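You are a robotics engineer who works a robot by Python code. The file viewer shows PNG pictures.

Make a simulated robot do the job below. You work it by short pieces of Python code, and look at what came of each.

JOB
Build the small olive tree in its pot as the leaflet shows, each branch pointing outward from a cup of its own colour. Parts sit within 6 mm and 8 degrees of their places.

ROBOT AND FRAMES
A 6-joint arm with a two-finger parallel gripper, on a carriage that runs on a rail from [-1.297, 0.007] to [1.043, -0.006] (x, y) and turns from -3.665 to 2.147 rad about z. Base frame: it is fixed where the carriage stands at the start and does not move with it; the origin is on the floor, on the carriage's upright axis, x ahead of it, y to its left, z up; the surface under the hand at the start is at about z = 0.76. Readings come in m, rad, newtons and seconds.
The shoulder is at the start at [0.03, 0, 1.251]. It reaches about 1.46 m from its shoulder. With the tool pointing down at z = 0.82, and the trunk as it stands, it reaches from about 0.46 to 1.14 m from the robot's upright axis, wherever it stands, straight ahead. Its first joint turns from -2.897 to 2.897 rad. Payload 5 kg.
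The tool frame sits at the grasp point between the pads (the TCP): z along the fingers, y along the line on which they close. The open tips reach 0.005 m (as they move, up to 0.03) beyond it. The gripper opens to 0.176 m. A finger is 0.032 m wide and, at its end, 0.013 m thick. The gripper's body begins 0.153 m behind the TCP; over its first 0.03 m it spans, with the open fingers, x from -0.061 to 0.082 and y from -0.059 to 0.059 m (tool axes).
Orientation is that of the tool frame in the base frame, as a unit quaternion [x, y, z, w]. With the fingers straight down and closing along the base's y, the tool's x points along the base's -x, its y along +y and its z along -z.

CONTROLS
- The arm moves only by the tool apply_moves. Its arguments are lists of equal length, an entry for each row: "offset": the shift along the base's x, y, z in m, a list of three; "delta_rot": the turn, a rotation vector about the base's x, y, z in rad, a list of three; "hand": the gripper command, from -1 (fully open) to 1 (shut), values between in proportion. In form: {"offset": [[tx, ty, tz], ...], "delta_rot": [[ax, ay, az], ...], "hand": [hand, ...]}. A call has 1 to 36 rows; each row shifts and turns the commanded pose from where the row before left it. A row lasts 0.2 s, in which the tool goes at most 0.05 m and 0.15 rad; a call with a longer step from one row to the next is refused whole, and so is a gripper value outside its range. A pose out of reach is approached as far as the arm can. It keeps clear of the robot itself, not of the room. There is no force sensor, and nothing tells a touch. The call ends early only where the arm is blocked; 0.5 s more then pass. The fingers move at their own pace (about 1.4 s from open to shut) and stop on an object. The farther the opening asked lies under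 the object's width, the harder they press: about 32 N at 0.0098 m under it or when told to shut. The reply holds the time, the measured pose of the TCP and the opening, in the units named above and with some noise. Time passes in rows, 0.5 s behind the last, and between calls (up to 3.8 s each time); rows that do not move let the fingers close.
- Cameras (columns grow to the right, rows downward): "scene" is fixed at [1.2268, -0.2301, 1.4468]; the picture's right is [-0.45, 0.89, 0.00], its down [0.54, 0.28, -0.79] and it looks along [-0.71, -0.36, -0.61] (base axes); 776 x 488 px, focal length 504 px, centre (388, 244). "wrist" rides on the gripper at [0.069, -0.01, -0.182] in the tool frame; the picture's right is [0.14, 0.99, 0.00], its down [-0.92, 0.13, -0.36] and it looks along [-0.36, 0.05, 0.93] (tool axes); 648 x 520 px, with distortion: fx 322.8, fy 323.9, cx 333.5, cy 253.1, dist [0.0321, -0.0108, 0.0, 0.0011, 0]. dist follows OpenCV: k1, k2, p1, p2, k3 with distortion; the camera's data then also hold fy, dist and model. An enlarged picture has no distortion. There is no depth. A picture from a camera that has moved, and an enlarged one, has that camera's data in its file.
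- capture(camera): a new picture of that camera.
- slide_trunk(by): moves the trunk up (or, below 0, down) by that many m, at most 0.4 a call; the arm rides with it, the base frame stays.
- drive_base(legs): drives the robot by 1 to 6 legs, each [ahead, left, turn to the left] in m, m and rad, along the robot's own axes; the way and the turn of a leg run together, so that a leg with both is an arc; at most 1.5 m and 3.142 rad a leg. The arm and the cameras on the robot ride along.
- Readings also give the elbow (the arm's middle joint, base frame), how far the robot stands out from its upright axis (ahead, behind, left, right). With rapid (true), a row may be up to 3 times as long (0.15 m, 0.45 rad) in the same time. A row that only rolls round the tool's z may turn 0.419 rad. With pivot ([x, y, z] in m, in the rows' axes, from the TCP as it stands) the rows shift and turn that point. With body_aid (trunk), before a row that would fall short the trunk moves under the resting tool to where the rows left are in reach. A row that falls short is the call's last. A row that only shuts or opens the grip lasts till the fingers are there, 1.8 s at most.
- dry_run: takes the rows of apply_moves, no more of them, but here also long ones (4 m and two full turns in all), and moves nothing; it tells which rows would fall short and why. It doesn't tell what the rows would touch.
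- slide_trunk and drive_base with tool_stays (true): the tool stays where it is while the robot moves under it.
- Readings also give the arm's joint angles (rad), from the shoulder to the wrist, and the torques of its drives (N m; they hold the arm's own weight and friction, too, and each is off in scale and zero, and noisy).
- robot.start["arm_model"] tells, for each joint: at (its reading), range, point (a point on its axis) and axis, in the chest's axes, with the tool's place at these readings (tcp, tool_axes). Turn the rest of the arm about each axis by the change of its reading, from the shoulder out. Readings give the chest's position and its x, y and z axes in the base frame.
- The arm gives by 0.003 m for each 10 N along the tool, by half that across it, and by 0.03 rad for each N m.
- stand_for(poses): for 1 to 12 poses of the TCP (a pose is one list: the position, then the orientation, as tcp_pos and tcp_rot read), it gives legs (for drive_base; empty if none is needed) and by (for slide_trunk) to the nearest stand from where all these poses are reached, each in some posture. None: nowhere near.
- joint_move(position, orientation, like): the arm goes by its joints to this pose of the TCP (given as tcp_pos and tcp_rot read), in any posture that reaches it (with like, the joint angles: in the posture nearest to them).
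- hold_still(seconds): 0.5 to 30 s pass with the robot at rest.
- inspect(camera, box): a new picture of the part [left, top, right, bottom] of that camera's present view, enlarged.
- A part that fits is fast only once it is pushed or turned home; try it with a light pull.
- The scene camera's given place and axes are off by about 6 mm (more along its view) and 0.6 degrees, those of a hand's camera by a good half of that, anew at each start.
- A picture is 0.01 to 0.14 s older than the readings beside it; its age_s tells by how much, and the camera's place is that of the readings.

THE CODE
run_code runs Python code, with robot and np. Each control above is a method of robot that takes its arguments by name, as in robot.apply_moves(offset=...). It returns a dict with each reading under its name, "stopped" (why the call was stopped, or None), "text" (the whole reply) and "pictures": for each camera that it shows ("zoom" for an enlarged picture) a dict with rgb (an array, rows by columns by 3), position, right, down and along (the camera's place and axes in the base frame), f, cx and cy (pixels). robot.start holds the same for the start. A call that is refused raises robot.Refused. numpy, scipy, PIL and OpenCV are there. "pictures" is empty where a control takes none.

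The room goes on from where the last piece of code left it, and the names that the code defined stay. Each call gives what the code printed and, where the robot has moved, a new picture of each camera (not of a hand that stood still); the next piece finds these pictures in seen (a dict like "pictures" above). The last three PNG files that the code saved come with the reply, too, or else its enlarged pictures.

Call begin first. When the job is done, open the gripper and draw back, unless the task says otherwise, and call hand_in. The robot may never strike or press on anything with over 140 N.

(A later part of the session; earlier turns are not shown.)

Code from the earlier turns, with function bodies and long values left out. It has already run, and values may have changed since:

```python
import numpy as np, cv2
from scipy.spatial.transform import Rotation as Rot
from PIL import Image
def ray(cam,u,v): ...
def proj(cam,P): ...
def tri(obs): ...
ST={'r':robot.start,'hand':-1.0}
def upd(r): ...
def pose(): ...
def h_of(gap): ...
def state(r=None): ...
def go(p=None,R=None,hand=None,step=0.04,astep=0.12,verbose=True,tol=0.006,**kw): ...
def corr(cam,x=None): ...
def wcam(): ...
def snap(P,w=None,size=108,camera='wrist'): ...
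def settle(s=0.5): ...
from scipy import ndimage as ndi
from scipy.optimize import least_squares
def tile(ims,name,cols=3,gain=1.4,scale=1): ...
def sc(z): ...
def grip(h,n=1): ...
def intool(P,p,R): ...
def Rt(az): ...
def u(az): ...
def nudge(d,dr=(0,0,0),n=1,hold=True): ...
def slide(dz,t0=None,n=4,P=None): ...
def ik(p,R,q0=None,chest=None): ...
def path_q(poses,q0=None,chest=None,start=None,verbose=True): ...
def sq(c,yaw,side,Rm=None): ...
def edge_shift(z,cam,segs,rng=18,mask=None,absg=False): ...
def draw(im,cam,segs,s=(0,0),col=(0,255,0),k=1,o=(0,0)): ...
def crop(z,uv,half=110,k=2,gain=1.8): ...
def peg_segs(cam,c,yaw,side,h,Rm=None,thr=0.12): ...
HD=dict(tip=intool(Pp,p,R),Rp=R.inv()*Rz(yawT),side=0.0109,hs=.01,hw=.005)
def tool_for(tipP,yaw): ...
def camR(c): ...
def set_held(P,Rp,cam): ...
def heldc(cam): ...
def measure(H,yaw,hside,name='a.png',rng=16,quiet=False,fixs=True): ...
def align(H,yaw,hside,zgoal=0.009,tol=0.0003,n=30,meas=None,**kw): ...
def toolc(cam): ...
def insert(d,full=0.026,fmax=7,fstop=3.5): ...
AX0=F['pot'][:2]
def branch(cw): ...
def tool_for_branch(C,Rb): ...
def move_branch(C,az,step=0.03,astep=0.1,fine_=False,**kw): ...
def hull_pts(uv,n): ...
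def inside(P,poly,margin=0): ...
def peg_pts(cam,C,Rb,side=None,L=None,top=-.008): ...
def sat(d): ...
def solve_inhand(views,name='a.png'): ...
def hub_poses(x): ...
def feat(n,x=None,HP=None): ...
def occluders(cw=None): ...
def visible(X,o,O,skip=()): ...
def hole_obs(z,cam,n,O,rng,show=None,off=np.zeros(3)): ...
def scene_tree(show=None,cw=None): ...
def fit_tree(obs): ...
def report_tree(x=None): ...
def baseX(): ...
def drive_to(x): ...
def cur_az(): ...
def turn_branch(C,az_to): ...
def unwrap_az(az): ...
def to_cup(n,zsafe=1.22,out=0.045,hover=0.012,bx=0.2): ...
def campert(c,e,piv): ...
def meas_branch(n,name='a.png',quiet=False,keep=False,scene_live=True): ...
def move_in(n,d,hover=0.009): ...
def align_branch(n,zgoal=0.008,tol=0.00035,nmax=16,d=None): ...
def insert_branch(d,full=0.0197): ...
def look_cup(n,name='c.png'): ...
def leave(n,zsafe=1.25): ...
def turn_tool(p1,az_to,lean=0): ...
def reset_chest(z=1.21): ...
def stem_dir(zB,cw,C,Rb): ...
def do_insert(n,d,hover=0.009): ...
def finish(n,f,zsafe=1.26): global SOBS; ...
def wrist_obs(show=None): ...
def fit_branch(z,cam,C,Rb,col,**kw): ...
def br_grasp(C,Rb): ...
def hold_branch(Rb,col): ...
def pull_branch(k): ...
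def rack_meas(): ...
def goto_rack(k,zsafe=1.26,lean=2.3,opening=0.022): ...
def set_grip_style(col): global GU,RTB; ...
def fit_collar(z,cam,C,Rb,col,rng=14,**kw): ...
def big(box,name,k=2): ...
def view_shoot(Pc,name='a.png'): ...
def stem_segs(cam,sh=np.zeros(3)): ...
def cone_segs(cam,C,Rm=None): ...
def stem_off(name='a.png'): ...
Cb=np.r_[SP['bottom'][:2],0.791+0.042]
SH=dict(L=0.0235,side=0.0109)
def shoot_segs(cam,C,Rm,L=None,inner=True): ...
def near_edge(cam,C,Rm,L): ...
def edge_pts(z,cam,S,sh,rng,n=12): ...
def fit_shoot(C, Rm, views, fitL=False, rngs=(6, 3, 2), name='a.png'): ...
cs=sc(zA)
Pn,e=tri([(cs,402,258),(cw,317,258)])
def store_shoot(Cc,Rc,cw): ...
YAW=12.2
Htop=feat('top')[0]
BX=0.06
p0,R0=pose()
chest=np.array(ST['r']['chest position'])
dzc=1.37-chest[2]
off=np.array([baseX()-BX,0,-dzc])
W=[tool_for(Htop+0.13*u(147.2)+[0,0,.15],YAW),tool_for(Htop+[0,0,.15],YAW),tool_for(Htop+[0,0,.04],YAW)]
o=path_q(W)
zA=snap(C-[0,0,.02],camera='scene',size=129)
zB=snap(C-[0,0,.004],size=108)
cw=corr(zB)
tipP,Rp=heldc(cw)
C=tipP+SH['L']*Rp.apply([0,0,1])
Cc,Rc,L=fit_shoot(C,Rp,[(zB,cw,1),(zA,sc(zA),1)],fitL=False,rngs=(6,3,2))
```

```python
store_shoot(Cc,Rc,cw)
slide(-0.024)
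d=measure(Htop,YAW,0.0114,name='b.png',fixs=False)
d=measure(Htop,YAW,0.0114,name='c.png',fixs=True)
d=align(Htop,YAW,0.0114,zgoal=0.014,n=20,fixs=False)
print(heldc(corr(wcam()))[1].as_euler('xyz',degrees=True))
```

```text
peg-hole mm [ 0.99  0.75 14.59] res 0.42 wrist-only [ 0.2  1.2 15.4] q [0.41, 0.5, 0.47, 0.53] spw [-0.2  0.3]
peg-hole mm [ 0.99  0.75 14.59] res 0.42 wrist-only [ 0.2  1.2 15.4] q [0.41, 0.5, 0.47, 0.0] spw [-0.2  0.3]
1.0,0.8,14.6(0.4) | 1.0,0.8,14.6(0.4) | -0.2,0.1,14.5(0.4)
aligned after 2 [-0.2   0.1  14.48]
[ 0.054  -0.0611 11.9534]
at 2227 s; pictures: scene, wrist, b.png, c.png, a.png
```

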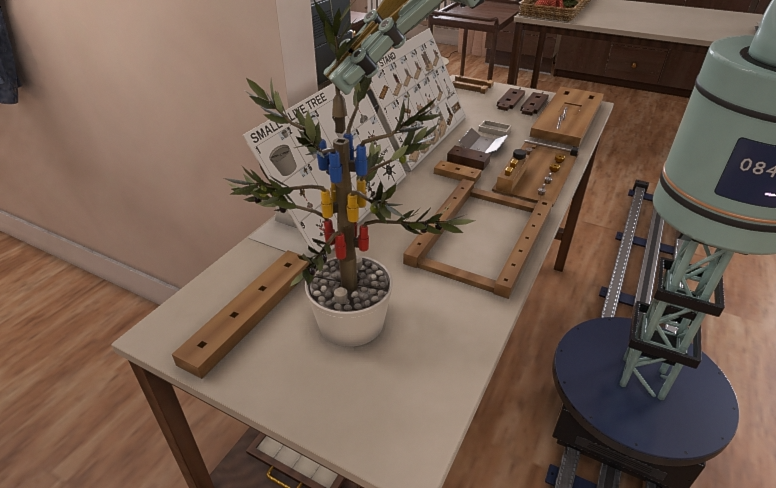

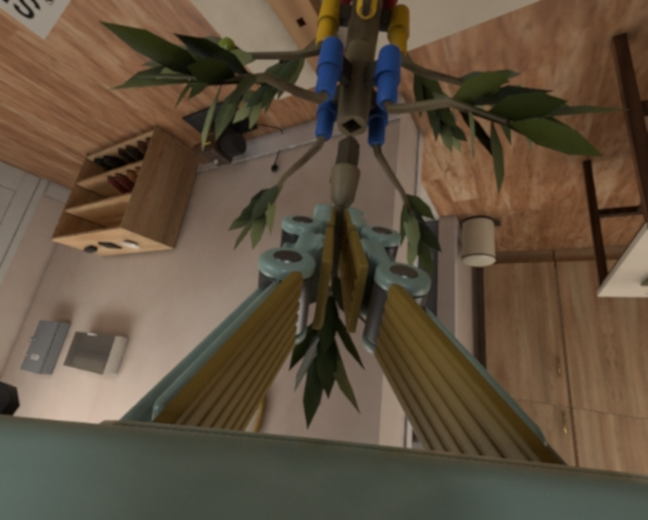

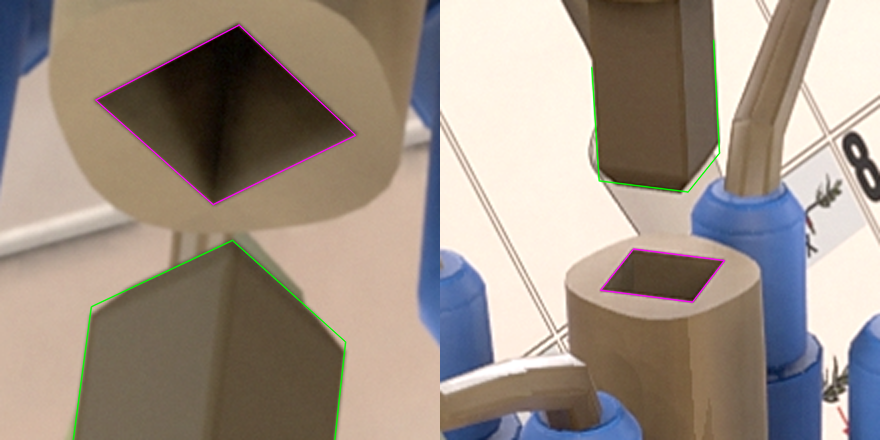

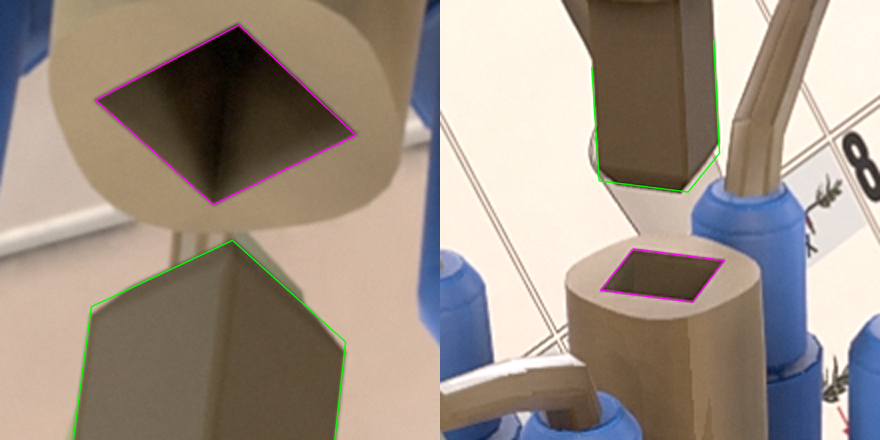

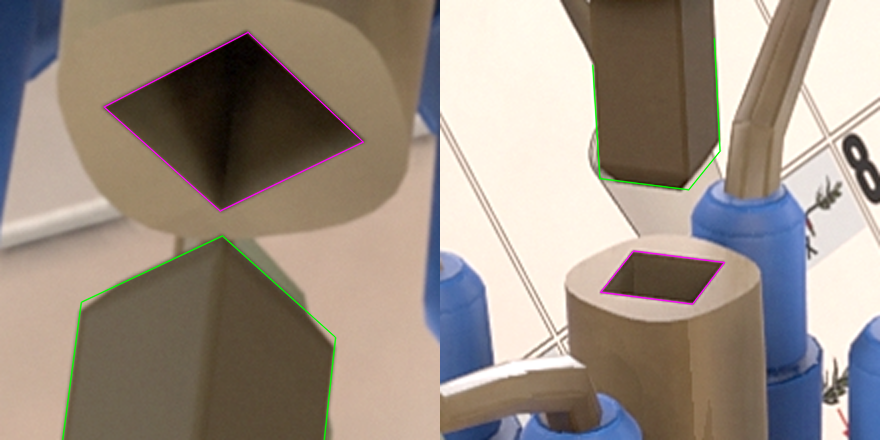

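```python
dep,f=insert(d,full=0.026,fmax=4.5,fstop=3.5)
zA=snap(Htop+[0,0,.02],camera='scene',size=129);zB=snap(Htop+[0,0,.005],size=108)
tile([zA['rgb'],zB['rgb']],'a.png',cols=2,gain=1.6)
```

```text
dz -13.5 [ 0.6576 -0.5826  1.2156] F [ 0.  -0.2 -0.1]
dz -1.5 [ 0.6574 -0.5831  1.2138] F [ 0.3  0.  -0.1]
dz -1.5 [ 0.6587 -0.5836  1.2133] F [ 0.8 -0.5 -0.8]
dz -1.5 [ 0.659  -0.5822  1.2111] F [ 0.4 -0.  -0.5]
dz -1.5 [ 0.6596 -0.5837  1.2103] F [ 0.7 -0.3 -0.4]
dz -4.0 [ 0.6588 -0.5824  1.2044] F [-1.2  1.3  1.4]
dz -4.0 [ 0.6569 -0.5827  1.2008] F [ 0.3 -0.5 -0.2]
dz -4.0 [ 0.6579 -0.5825  1.197 ] F [-0.9  1.   0.9]
dz -4.0 [ 0.6581 -0.5831  1.1928] F [ 0.1 -0.4  0.2]
dz -2.0 [ 0.6584 -0.5832  1.1918] F [ 0.1  0.2 -0.2]
dz -1.5 [ 0.6571 -0.583   1.1901] F [-0.3  0.2  0.4]
dz -1.5 [ 0.6575 -0.5833  1.1896] F [-0.  -0.2  2.4]
dz -1.5 [ 0.6574 -0.5833  1.1895] F [ 0.2 -0.5  5.3]
stopped at commanded depth 27.5 F [ 1.1 -1.1  4.7] est. real 25.4
at 2269 s; pictures: scene, wrist, a.png
```

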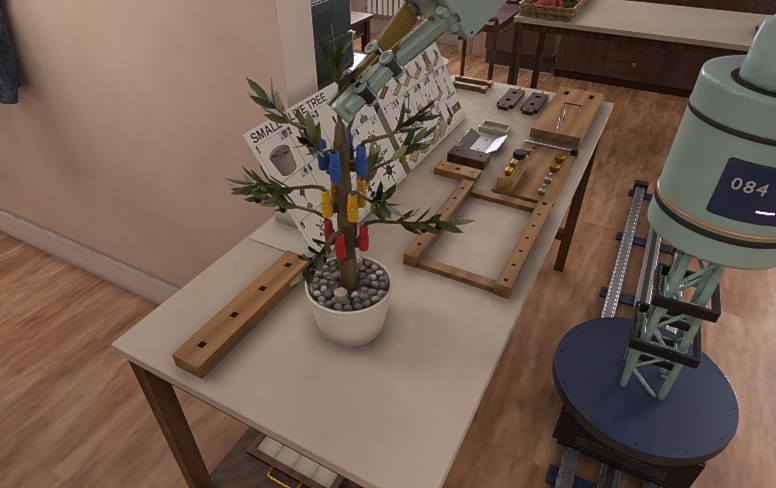

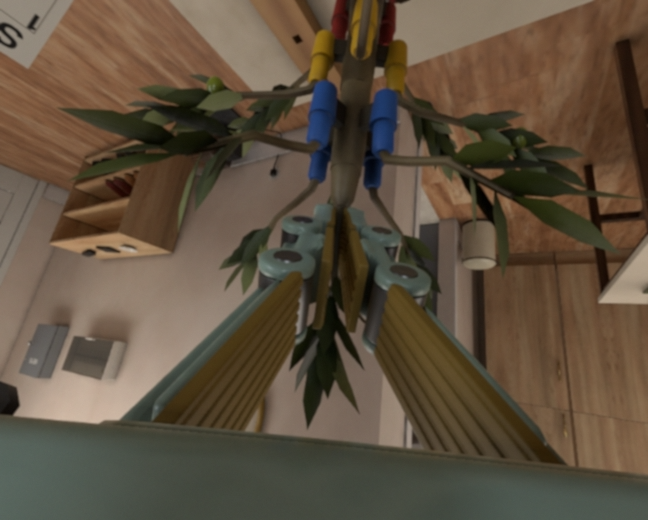

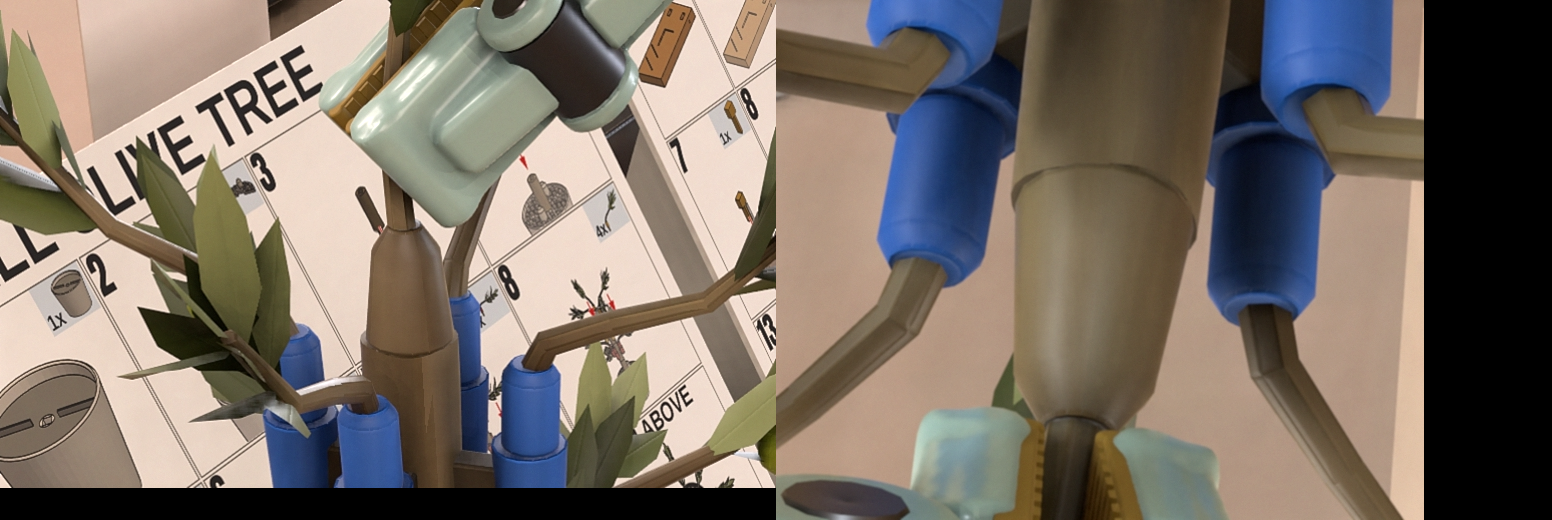

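```python
slide(0.0012);grip(h_of(0.020));settle()
p,R=pose();zt=R.apply([0,0,1])
o=path_q([(p-0.13*zt,R)]);assert all(x[3] and x[1]>0.2 for x in o)
nudge(-0.04*zt,n=5);go(p-0.13*zt,R,step=0.02);settle()
zA=snap(Htop+[0,0,.04],camera='scene',size=170);zB=snap(Htop+[0,0,.0],size=200)
tile([zA['rgb'],np.rot90(zB['rgb'],2)],'a.png',cols=2,gain=1.6)
```

```text
q [ 0.97  0.33  0.    2.44 -0.48 -0.53  0.19] min|J6| 0.53 maxstep 0.05 ok
t 2274.4 tcp [ 0.5783 -0.5237  1.2706] q [ 0.269  0.864 -0.137  0.402] gap 0.0199 J [ 0.97   0.332  0.     2.447 -0.476 -0.541  0.187] stop None
at 2275 s; pictures: scene, wrist, a.png
```

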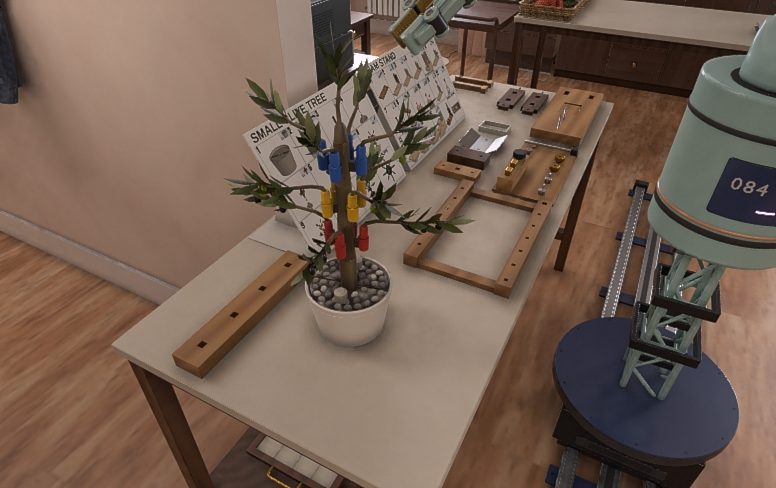

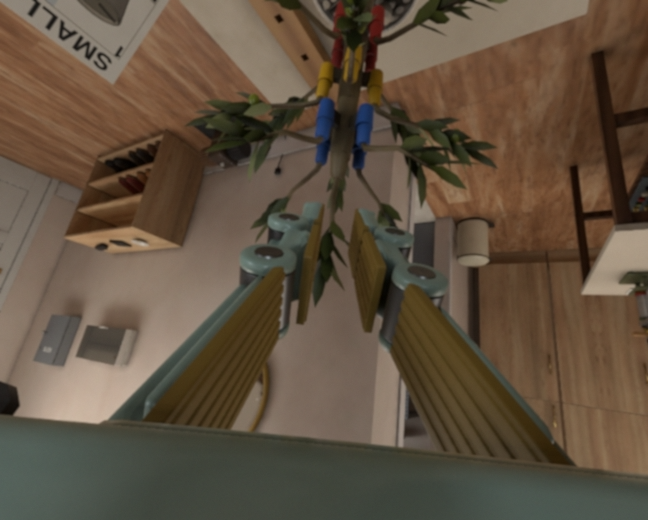

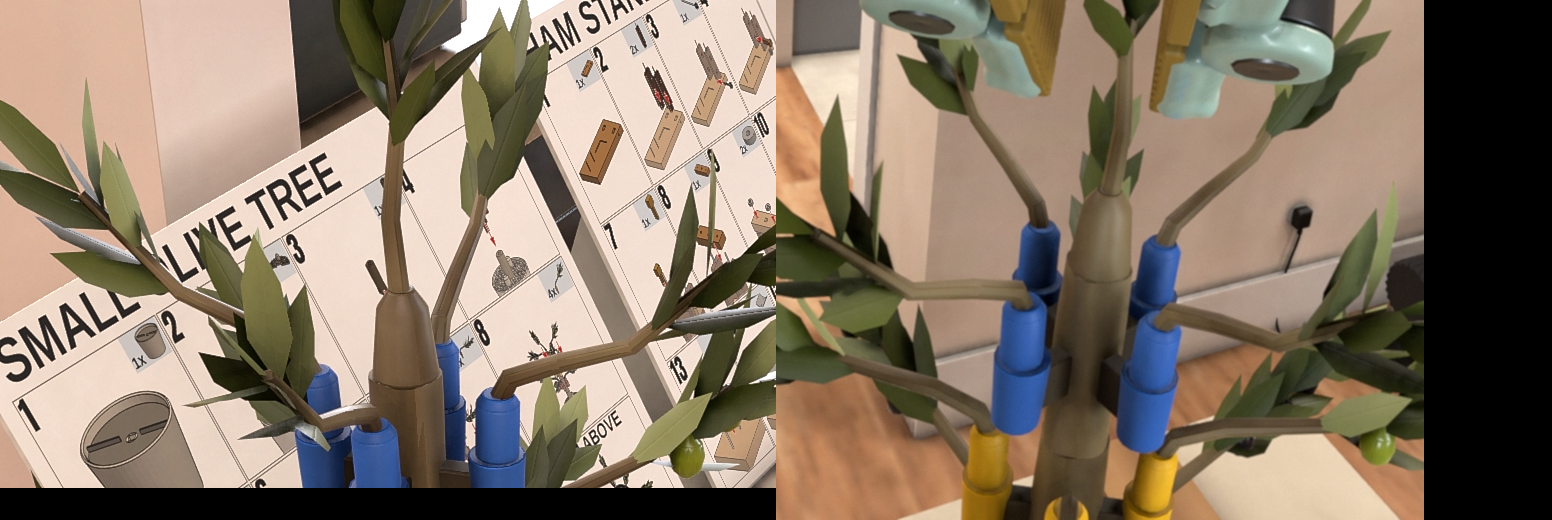

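```python
z1=snap(np.r_[AX0,1.02],camera='scene',size=150);z2=snap(np.r_[AX0,0.89],camera='scene',size=190);z3=snap(np.r_[AX0,1.02],size=130)
tile([z1['rgb'],z2['rgb'],np.rot90(z3['rgb'],2)],'a.png',cols=2,gain=1.6)
slide(min(0.13,ST['r']['trunk travel left (down, up)'][1]-0.01))
p,R=pose();go(p+[0,0,.06],R,step=0.02);settle()
PT=np.r_[AX0-0.066*u(102.2)[:2],1.44];RT=Rt(102.2)
q,e=ik(PT,RT,[0.9,0.5,0,1.5,0,1.1,0.4]);print(q.round(2),e,pose()[0])
```

```text
t 2278.1 tcp [ 0.5777 -0.5243  1.3962] q [ 0.267  0.866 -0.135  0.401] gap 0.0199 J [ 0.97   0.223  0.     2.388 -0.656 -0.396  0.387] stop None
[ 0.87  0.63  0.    1.24 -0.    1.27  0.52] 8.037507597718711e-09 [ 0.5776 -0.5247  1.3961]
at 2279 s; pictures: scene, wrist, a.png
```

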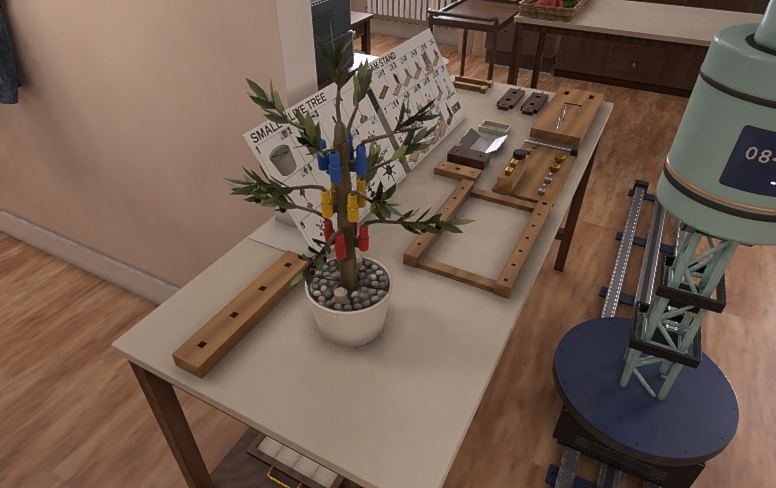

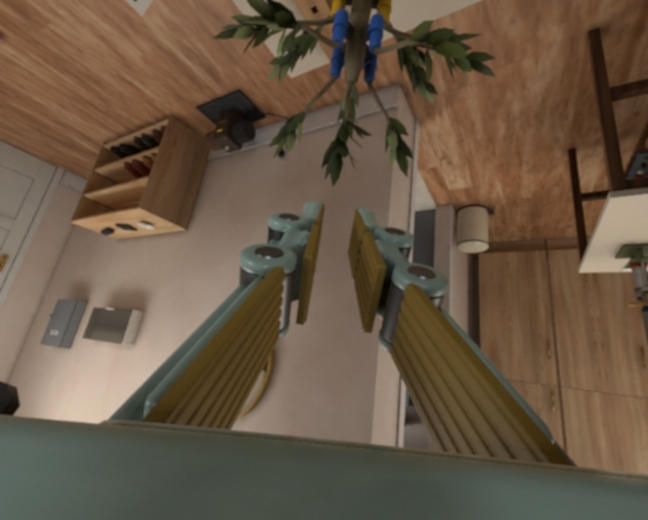

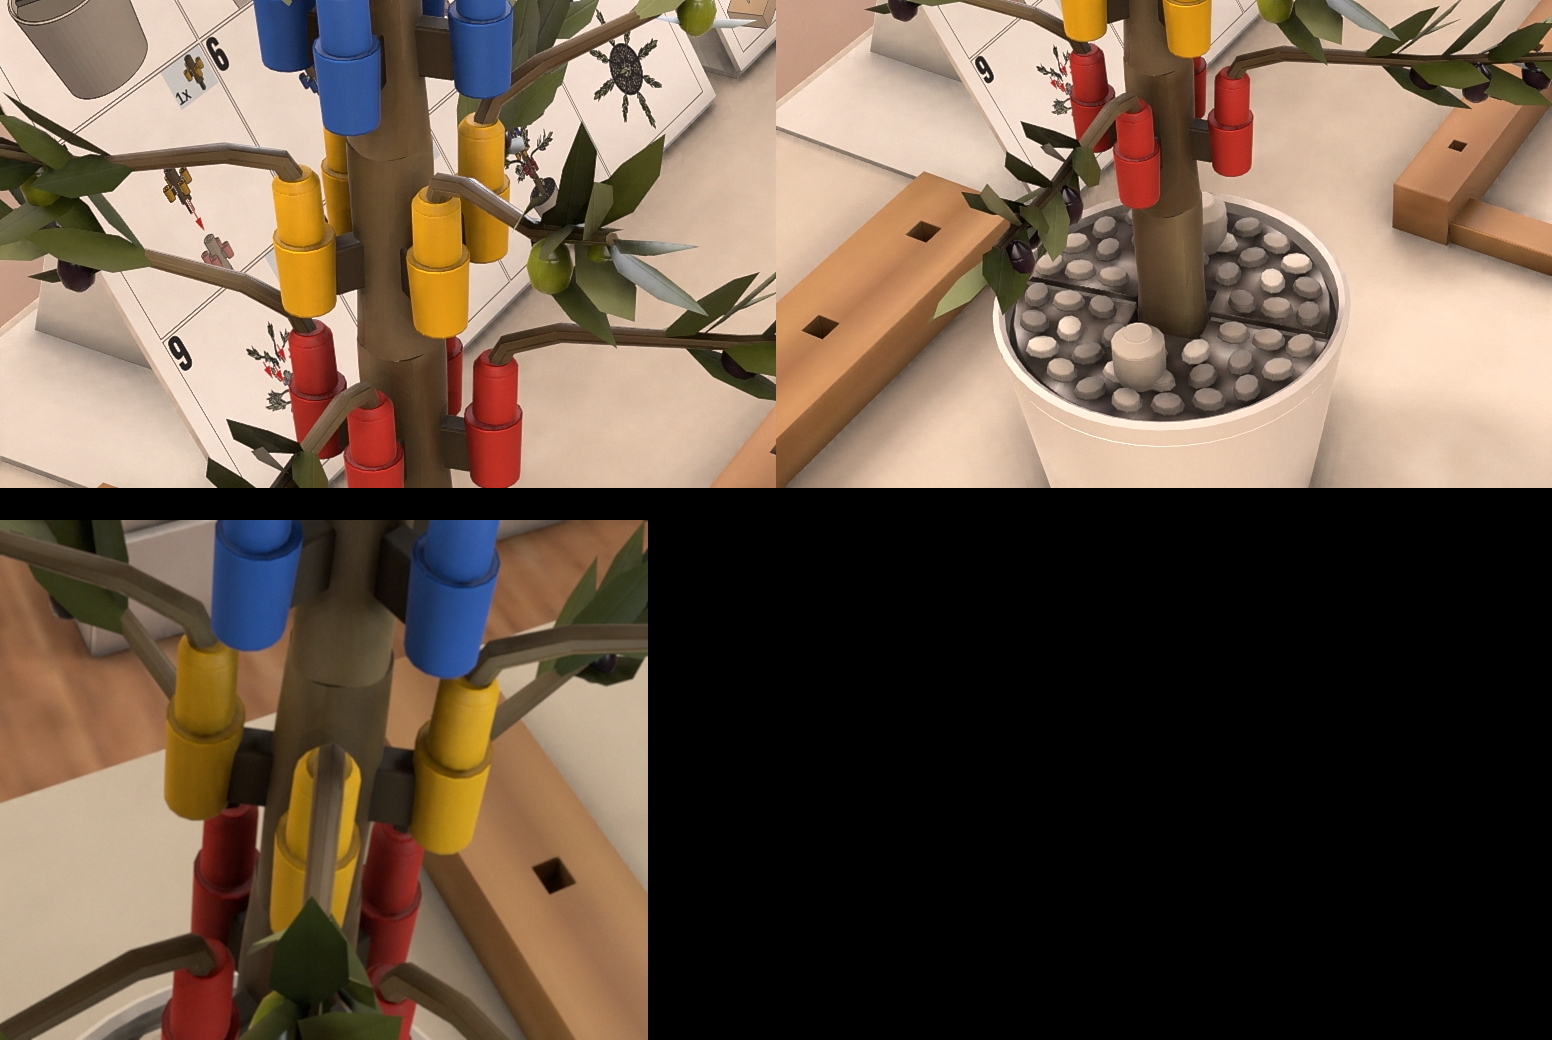

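```python
drive_to(-0.25)
PT2=PT+[baseX()-BX,0,0]
q,e=ik(PT2,RT,[0.9,0.5,0,1.5,0,1.1,0.4])
r=upd(robot.joint_move(position=[float(x) for x in PT2],orientation=[float(x) for x in RT.as_quat()],like=[float(x) for x in q]));settle();state()
assert pose()[0][2]>1.42
grip(-1.0);drive_to(BX);go(PT,RT,step=0.02);settle()
zT=snap(np.r_[AX0,1.05],size=340);cT=corr(zT)
im=np.clip(zT['rgb']*1.7,0,255).astype(np.uint8);im=cv2.resize(im,None,fx=2,fy=2,interpolation=cv2.INTER_CUBIC)
for k in range(8):
    a=12.2+45*k
    for rr in(0.06,0.1,0.14,0.18,0.22):
        x,y=proj(cT,np.r_[AX0,1.10]+rr*u(a))[0]*2+.5;cv2.circle(im,(int(x),int(y)),3,(255,0,255),-1)
Image.fromarray(im).save('a.png')
```

```text
t 2286.2 tcp [ 0.378  -0.6549  1.4402] q [0.628 0.778 0.    0.001] gap 0.0199 J [0.871 0.637 0.    1.227 0.    1.276 0.522] stop None
t 2291.6 tcp [ 0.6862 -0.6566  1.4397] q [0.627 0.779 0.    0.001] gap 0.1762 J [ 0.859  0.641  0.     1.22  -0.002  1.281  0.525] stop None
at 2292 s; pictures: scene, wrist, a.png
```

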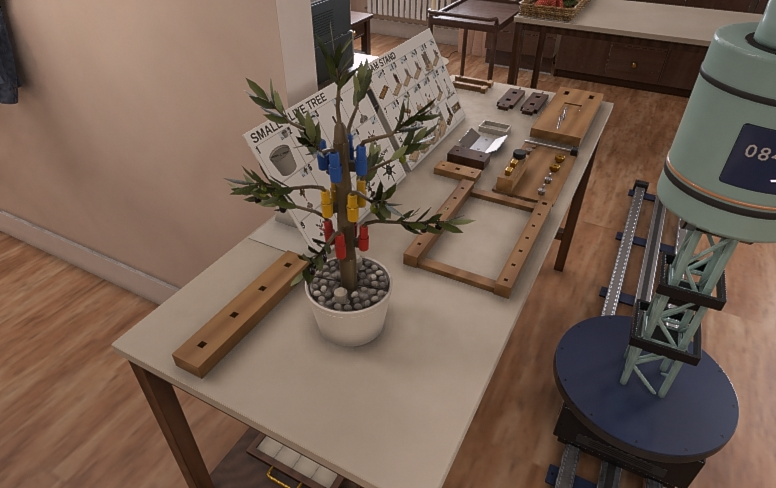

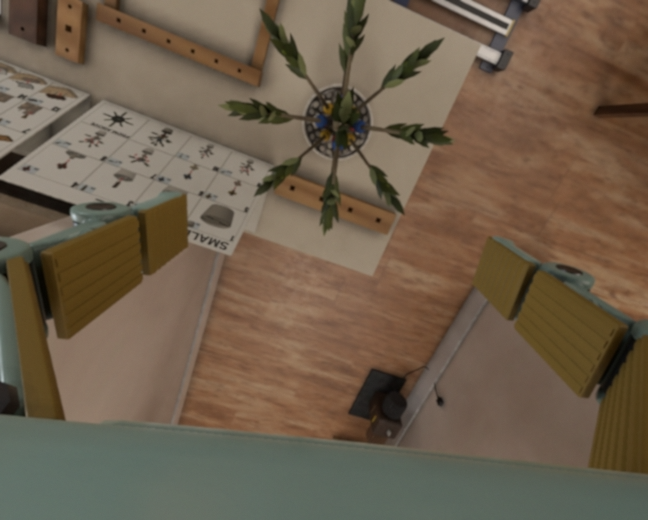

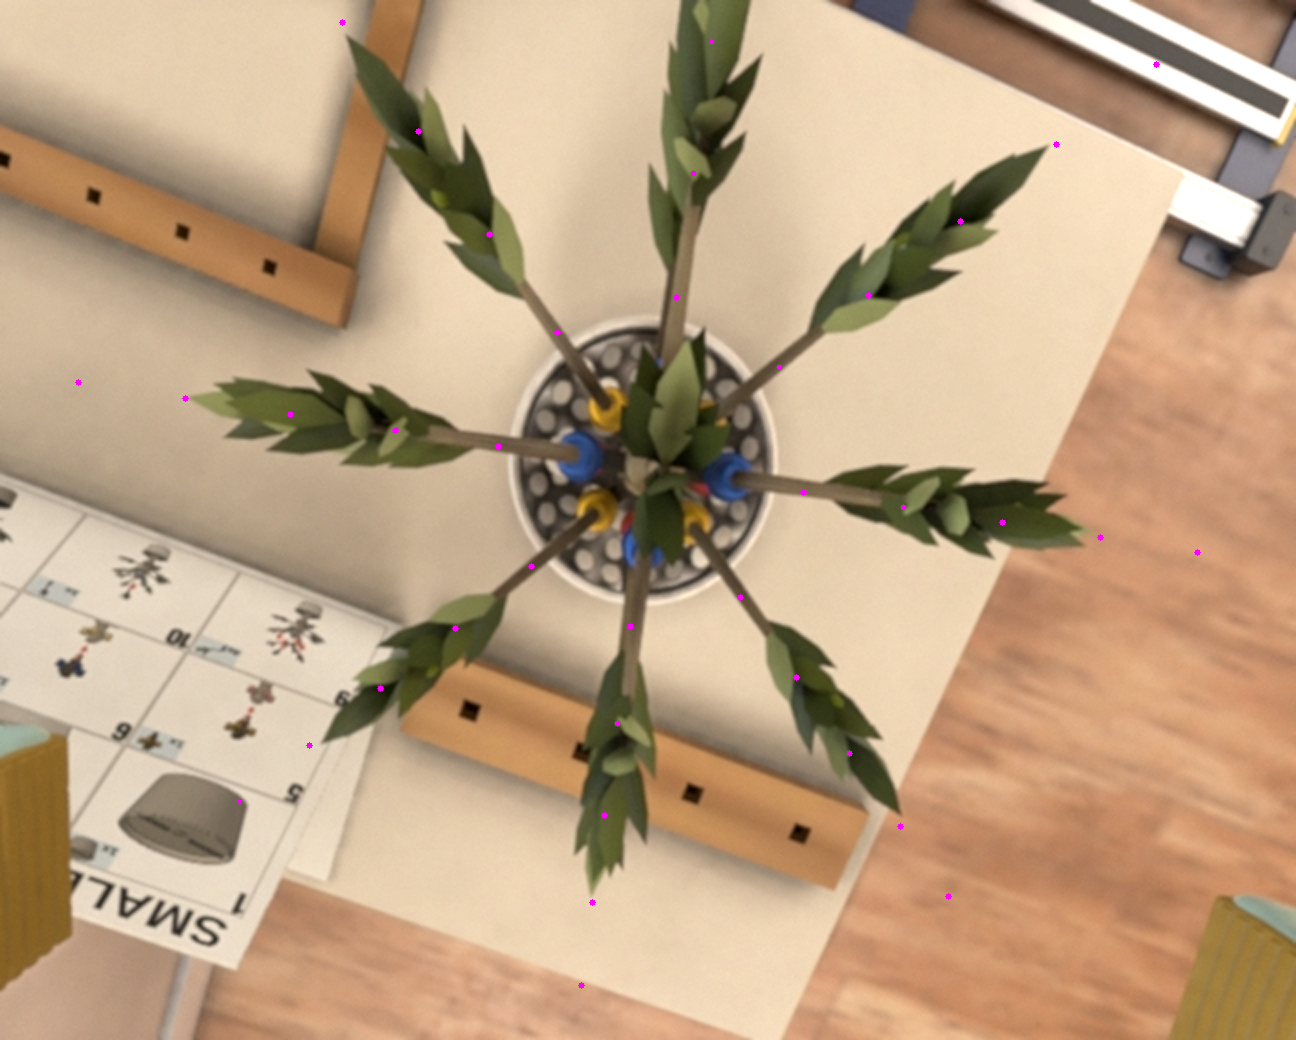

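```python
drive_to(-0.5);r=upd(robot.hold_still(seconds=5));state()
now=robot.capture(camera='scene')['pictures']['scene']['rgb'];st=robot.start['pictures']['scene']['rgb']
tile([st,now],'a.png',cols=2,gain=1.3)
```

```text
t 2301.2 tcp [ 0.1346 -0.6526  1.4398] q [0.627 0.779 0.001 0.001] gap 0.1755 J [0.859 0.641 0.    1.22  0.    1.279 0.524] stop None
at 2301 s; pictures: scene, wrist, a.png
```

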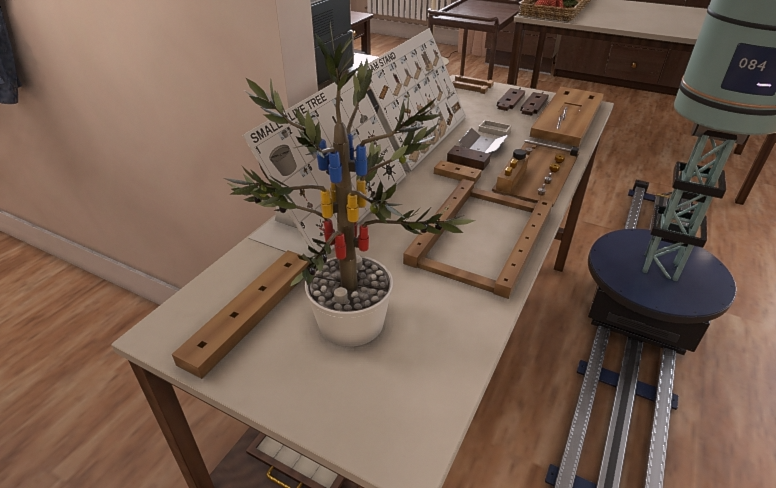

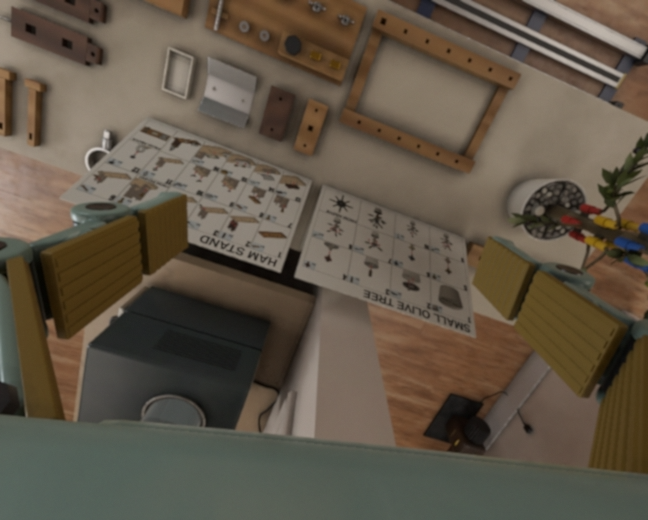

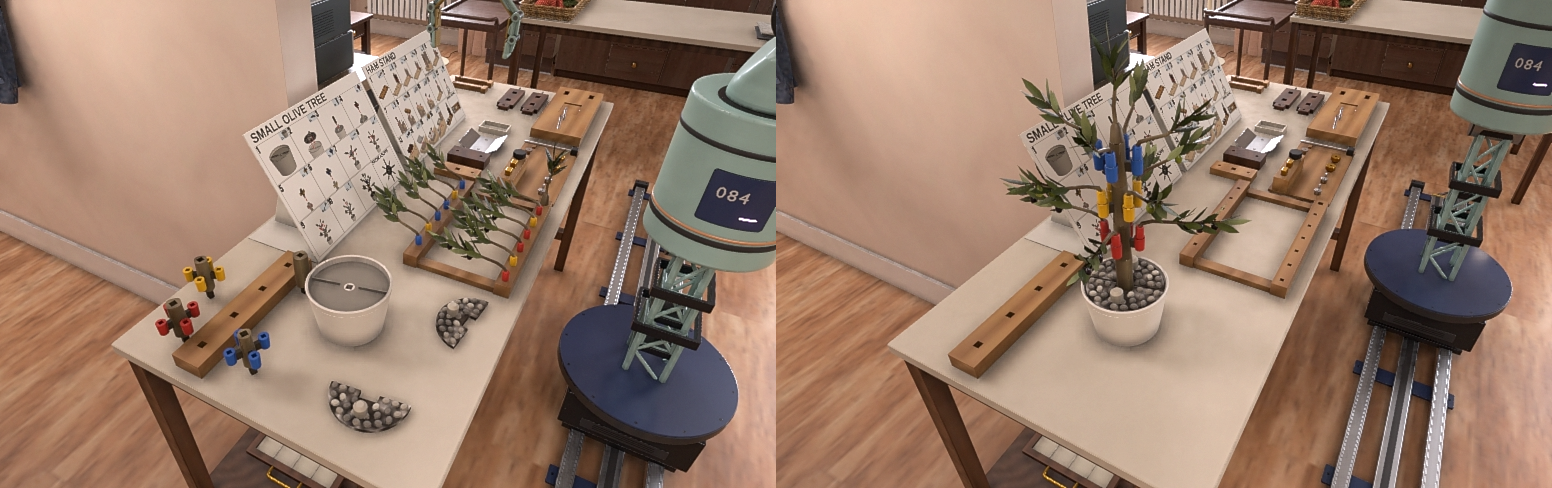

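Request:
hand_in()

```text
Handed in.
```

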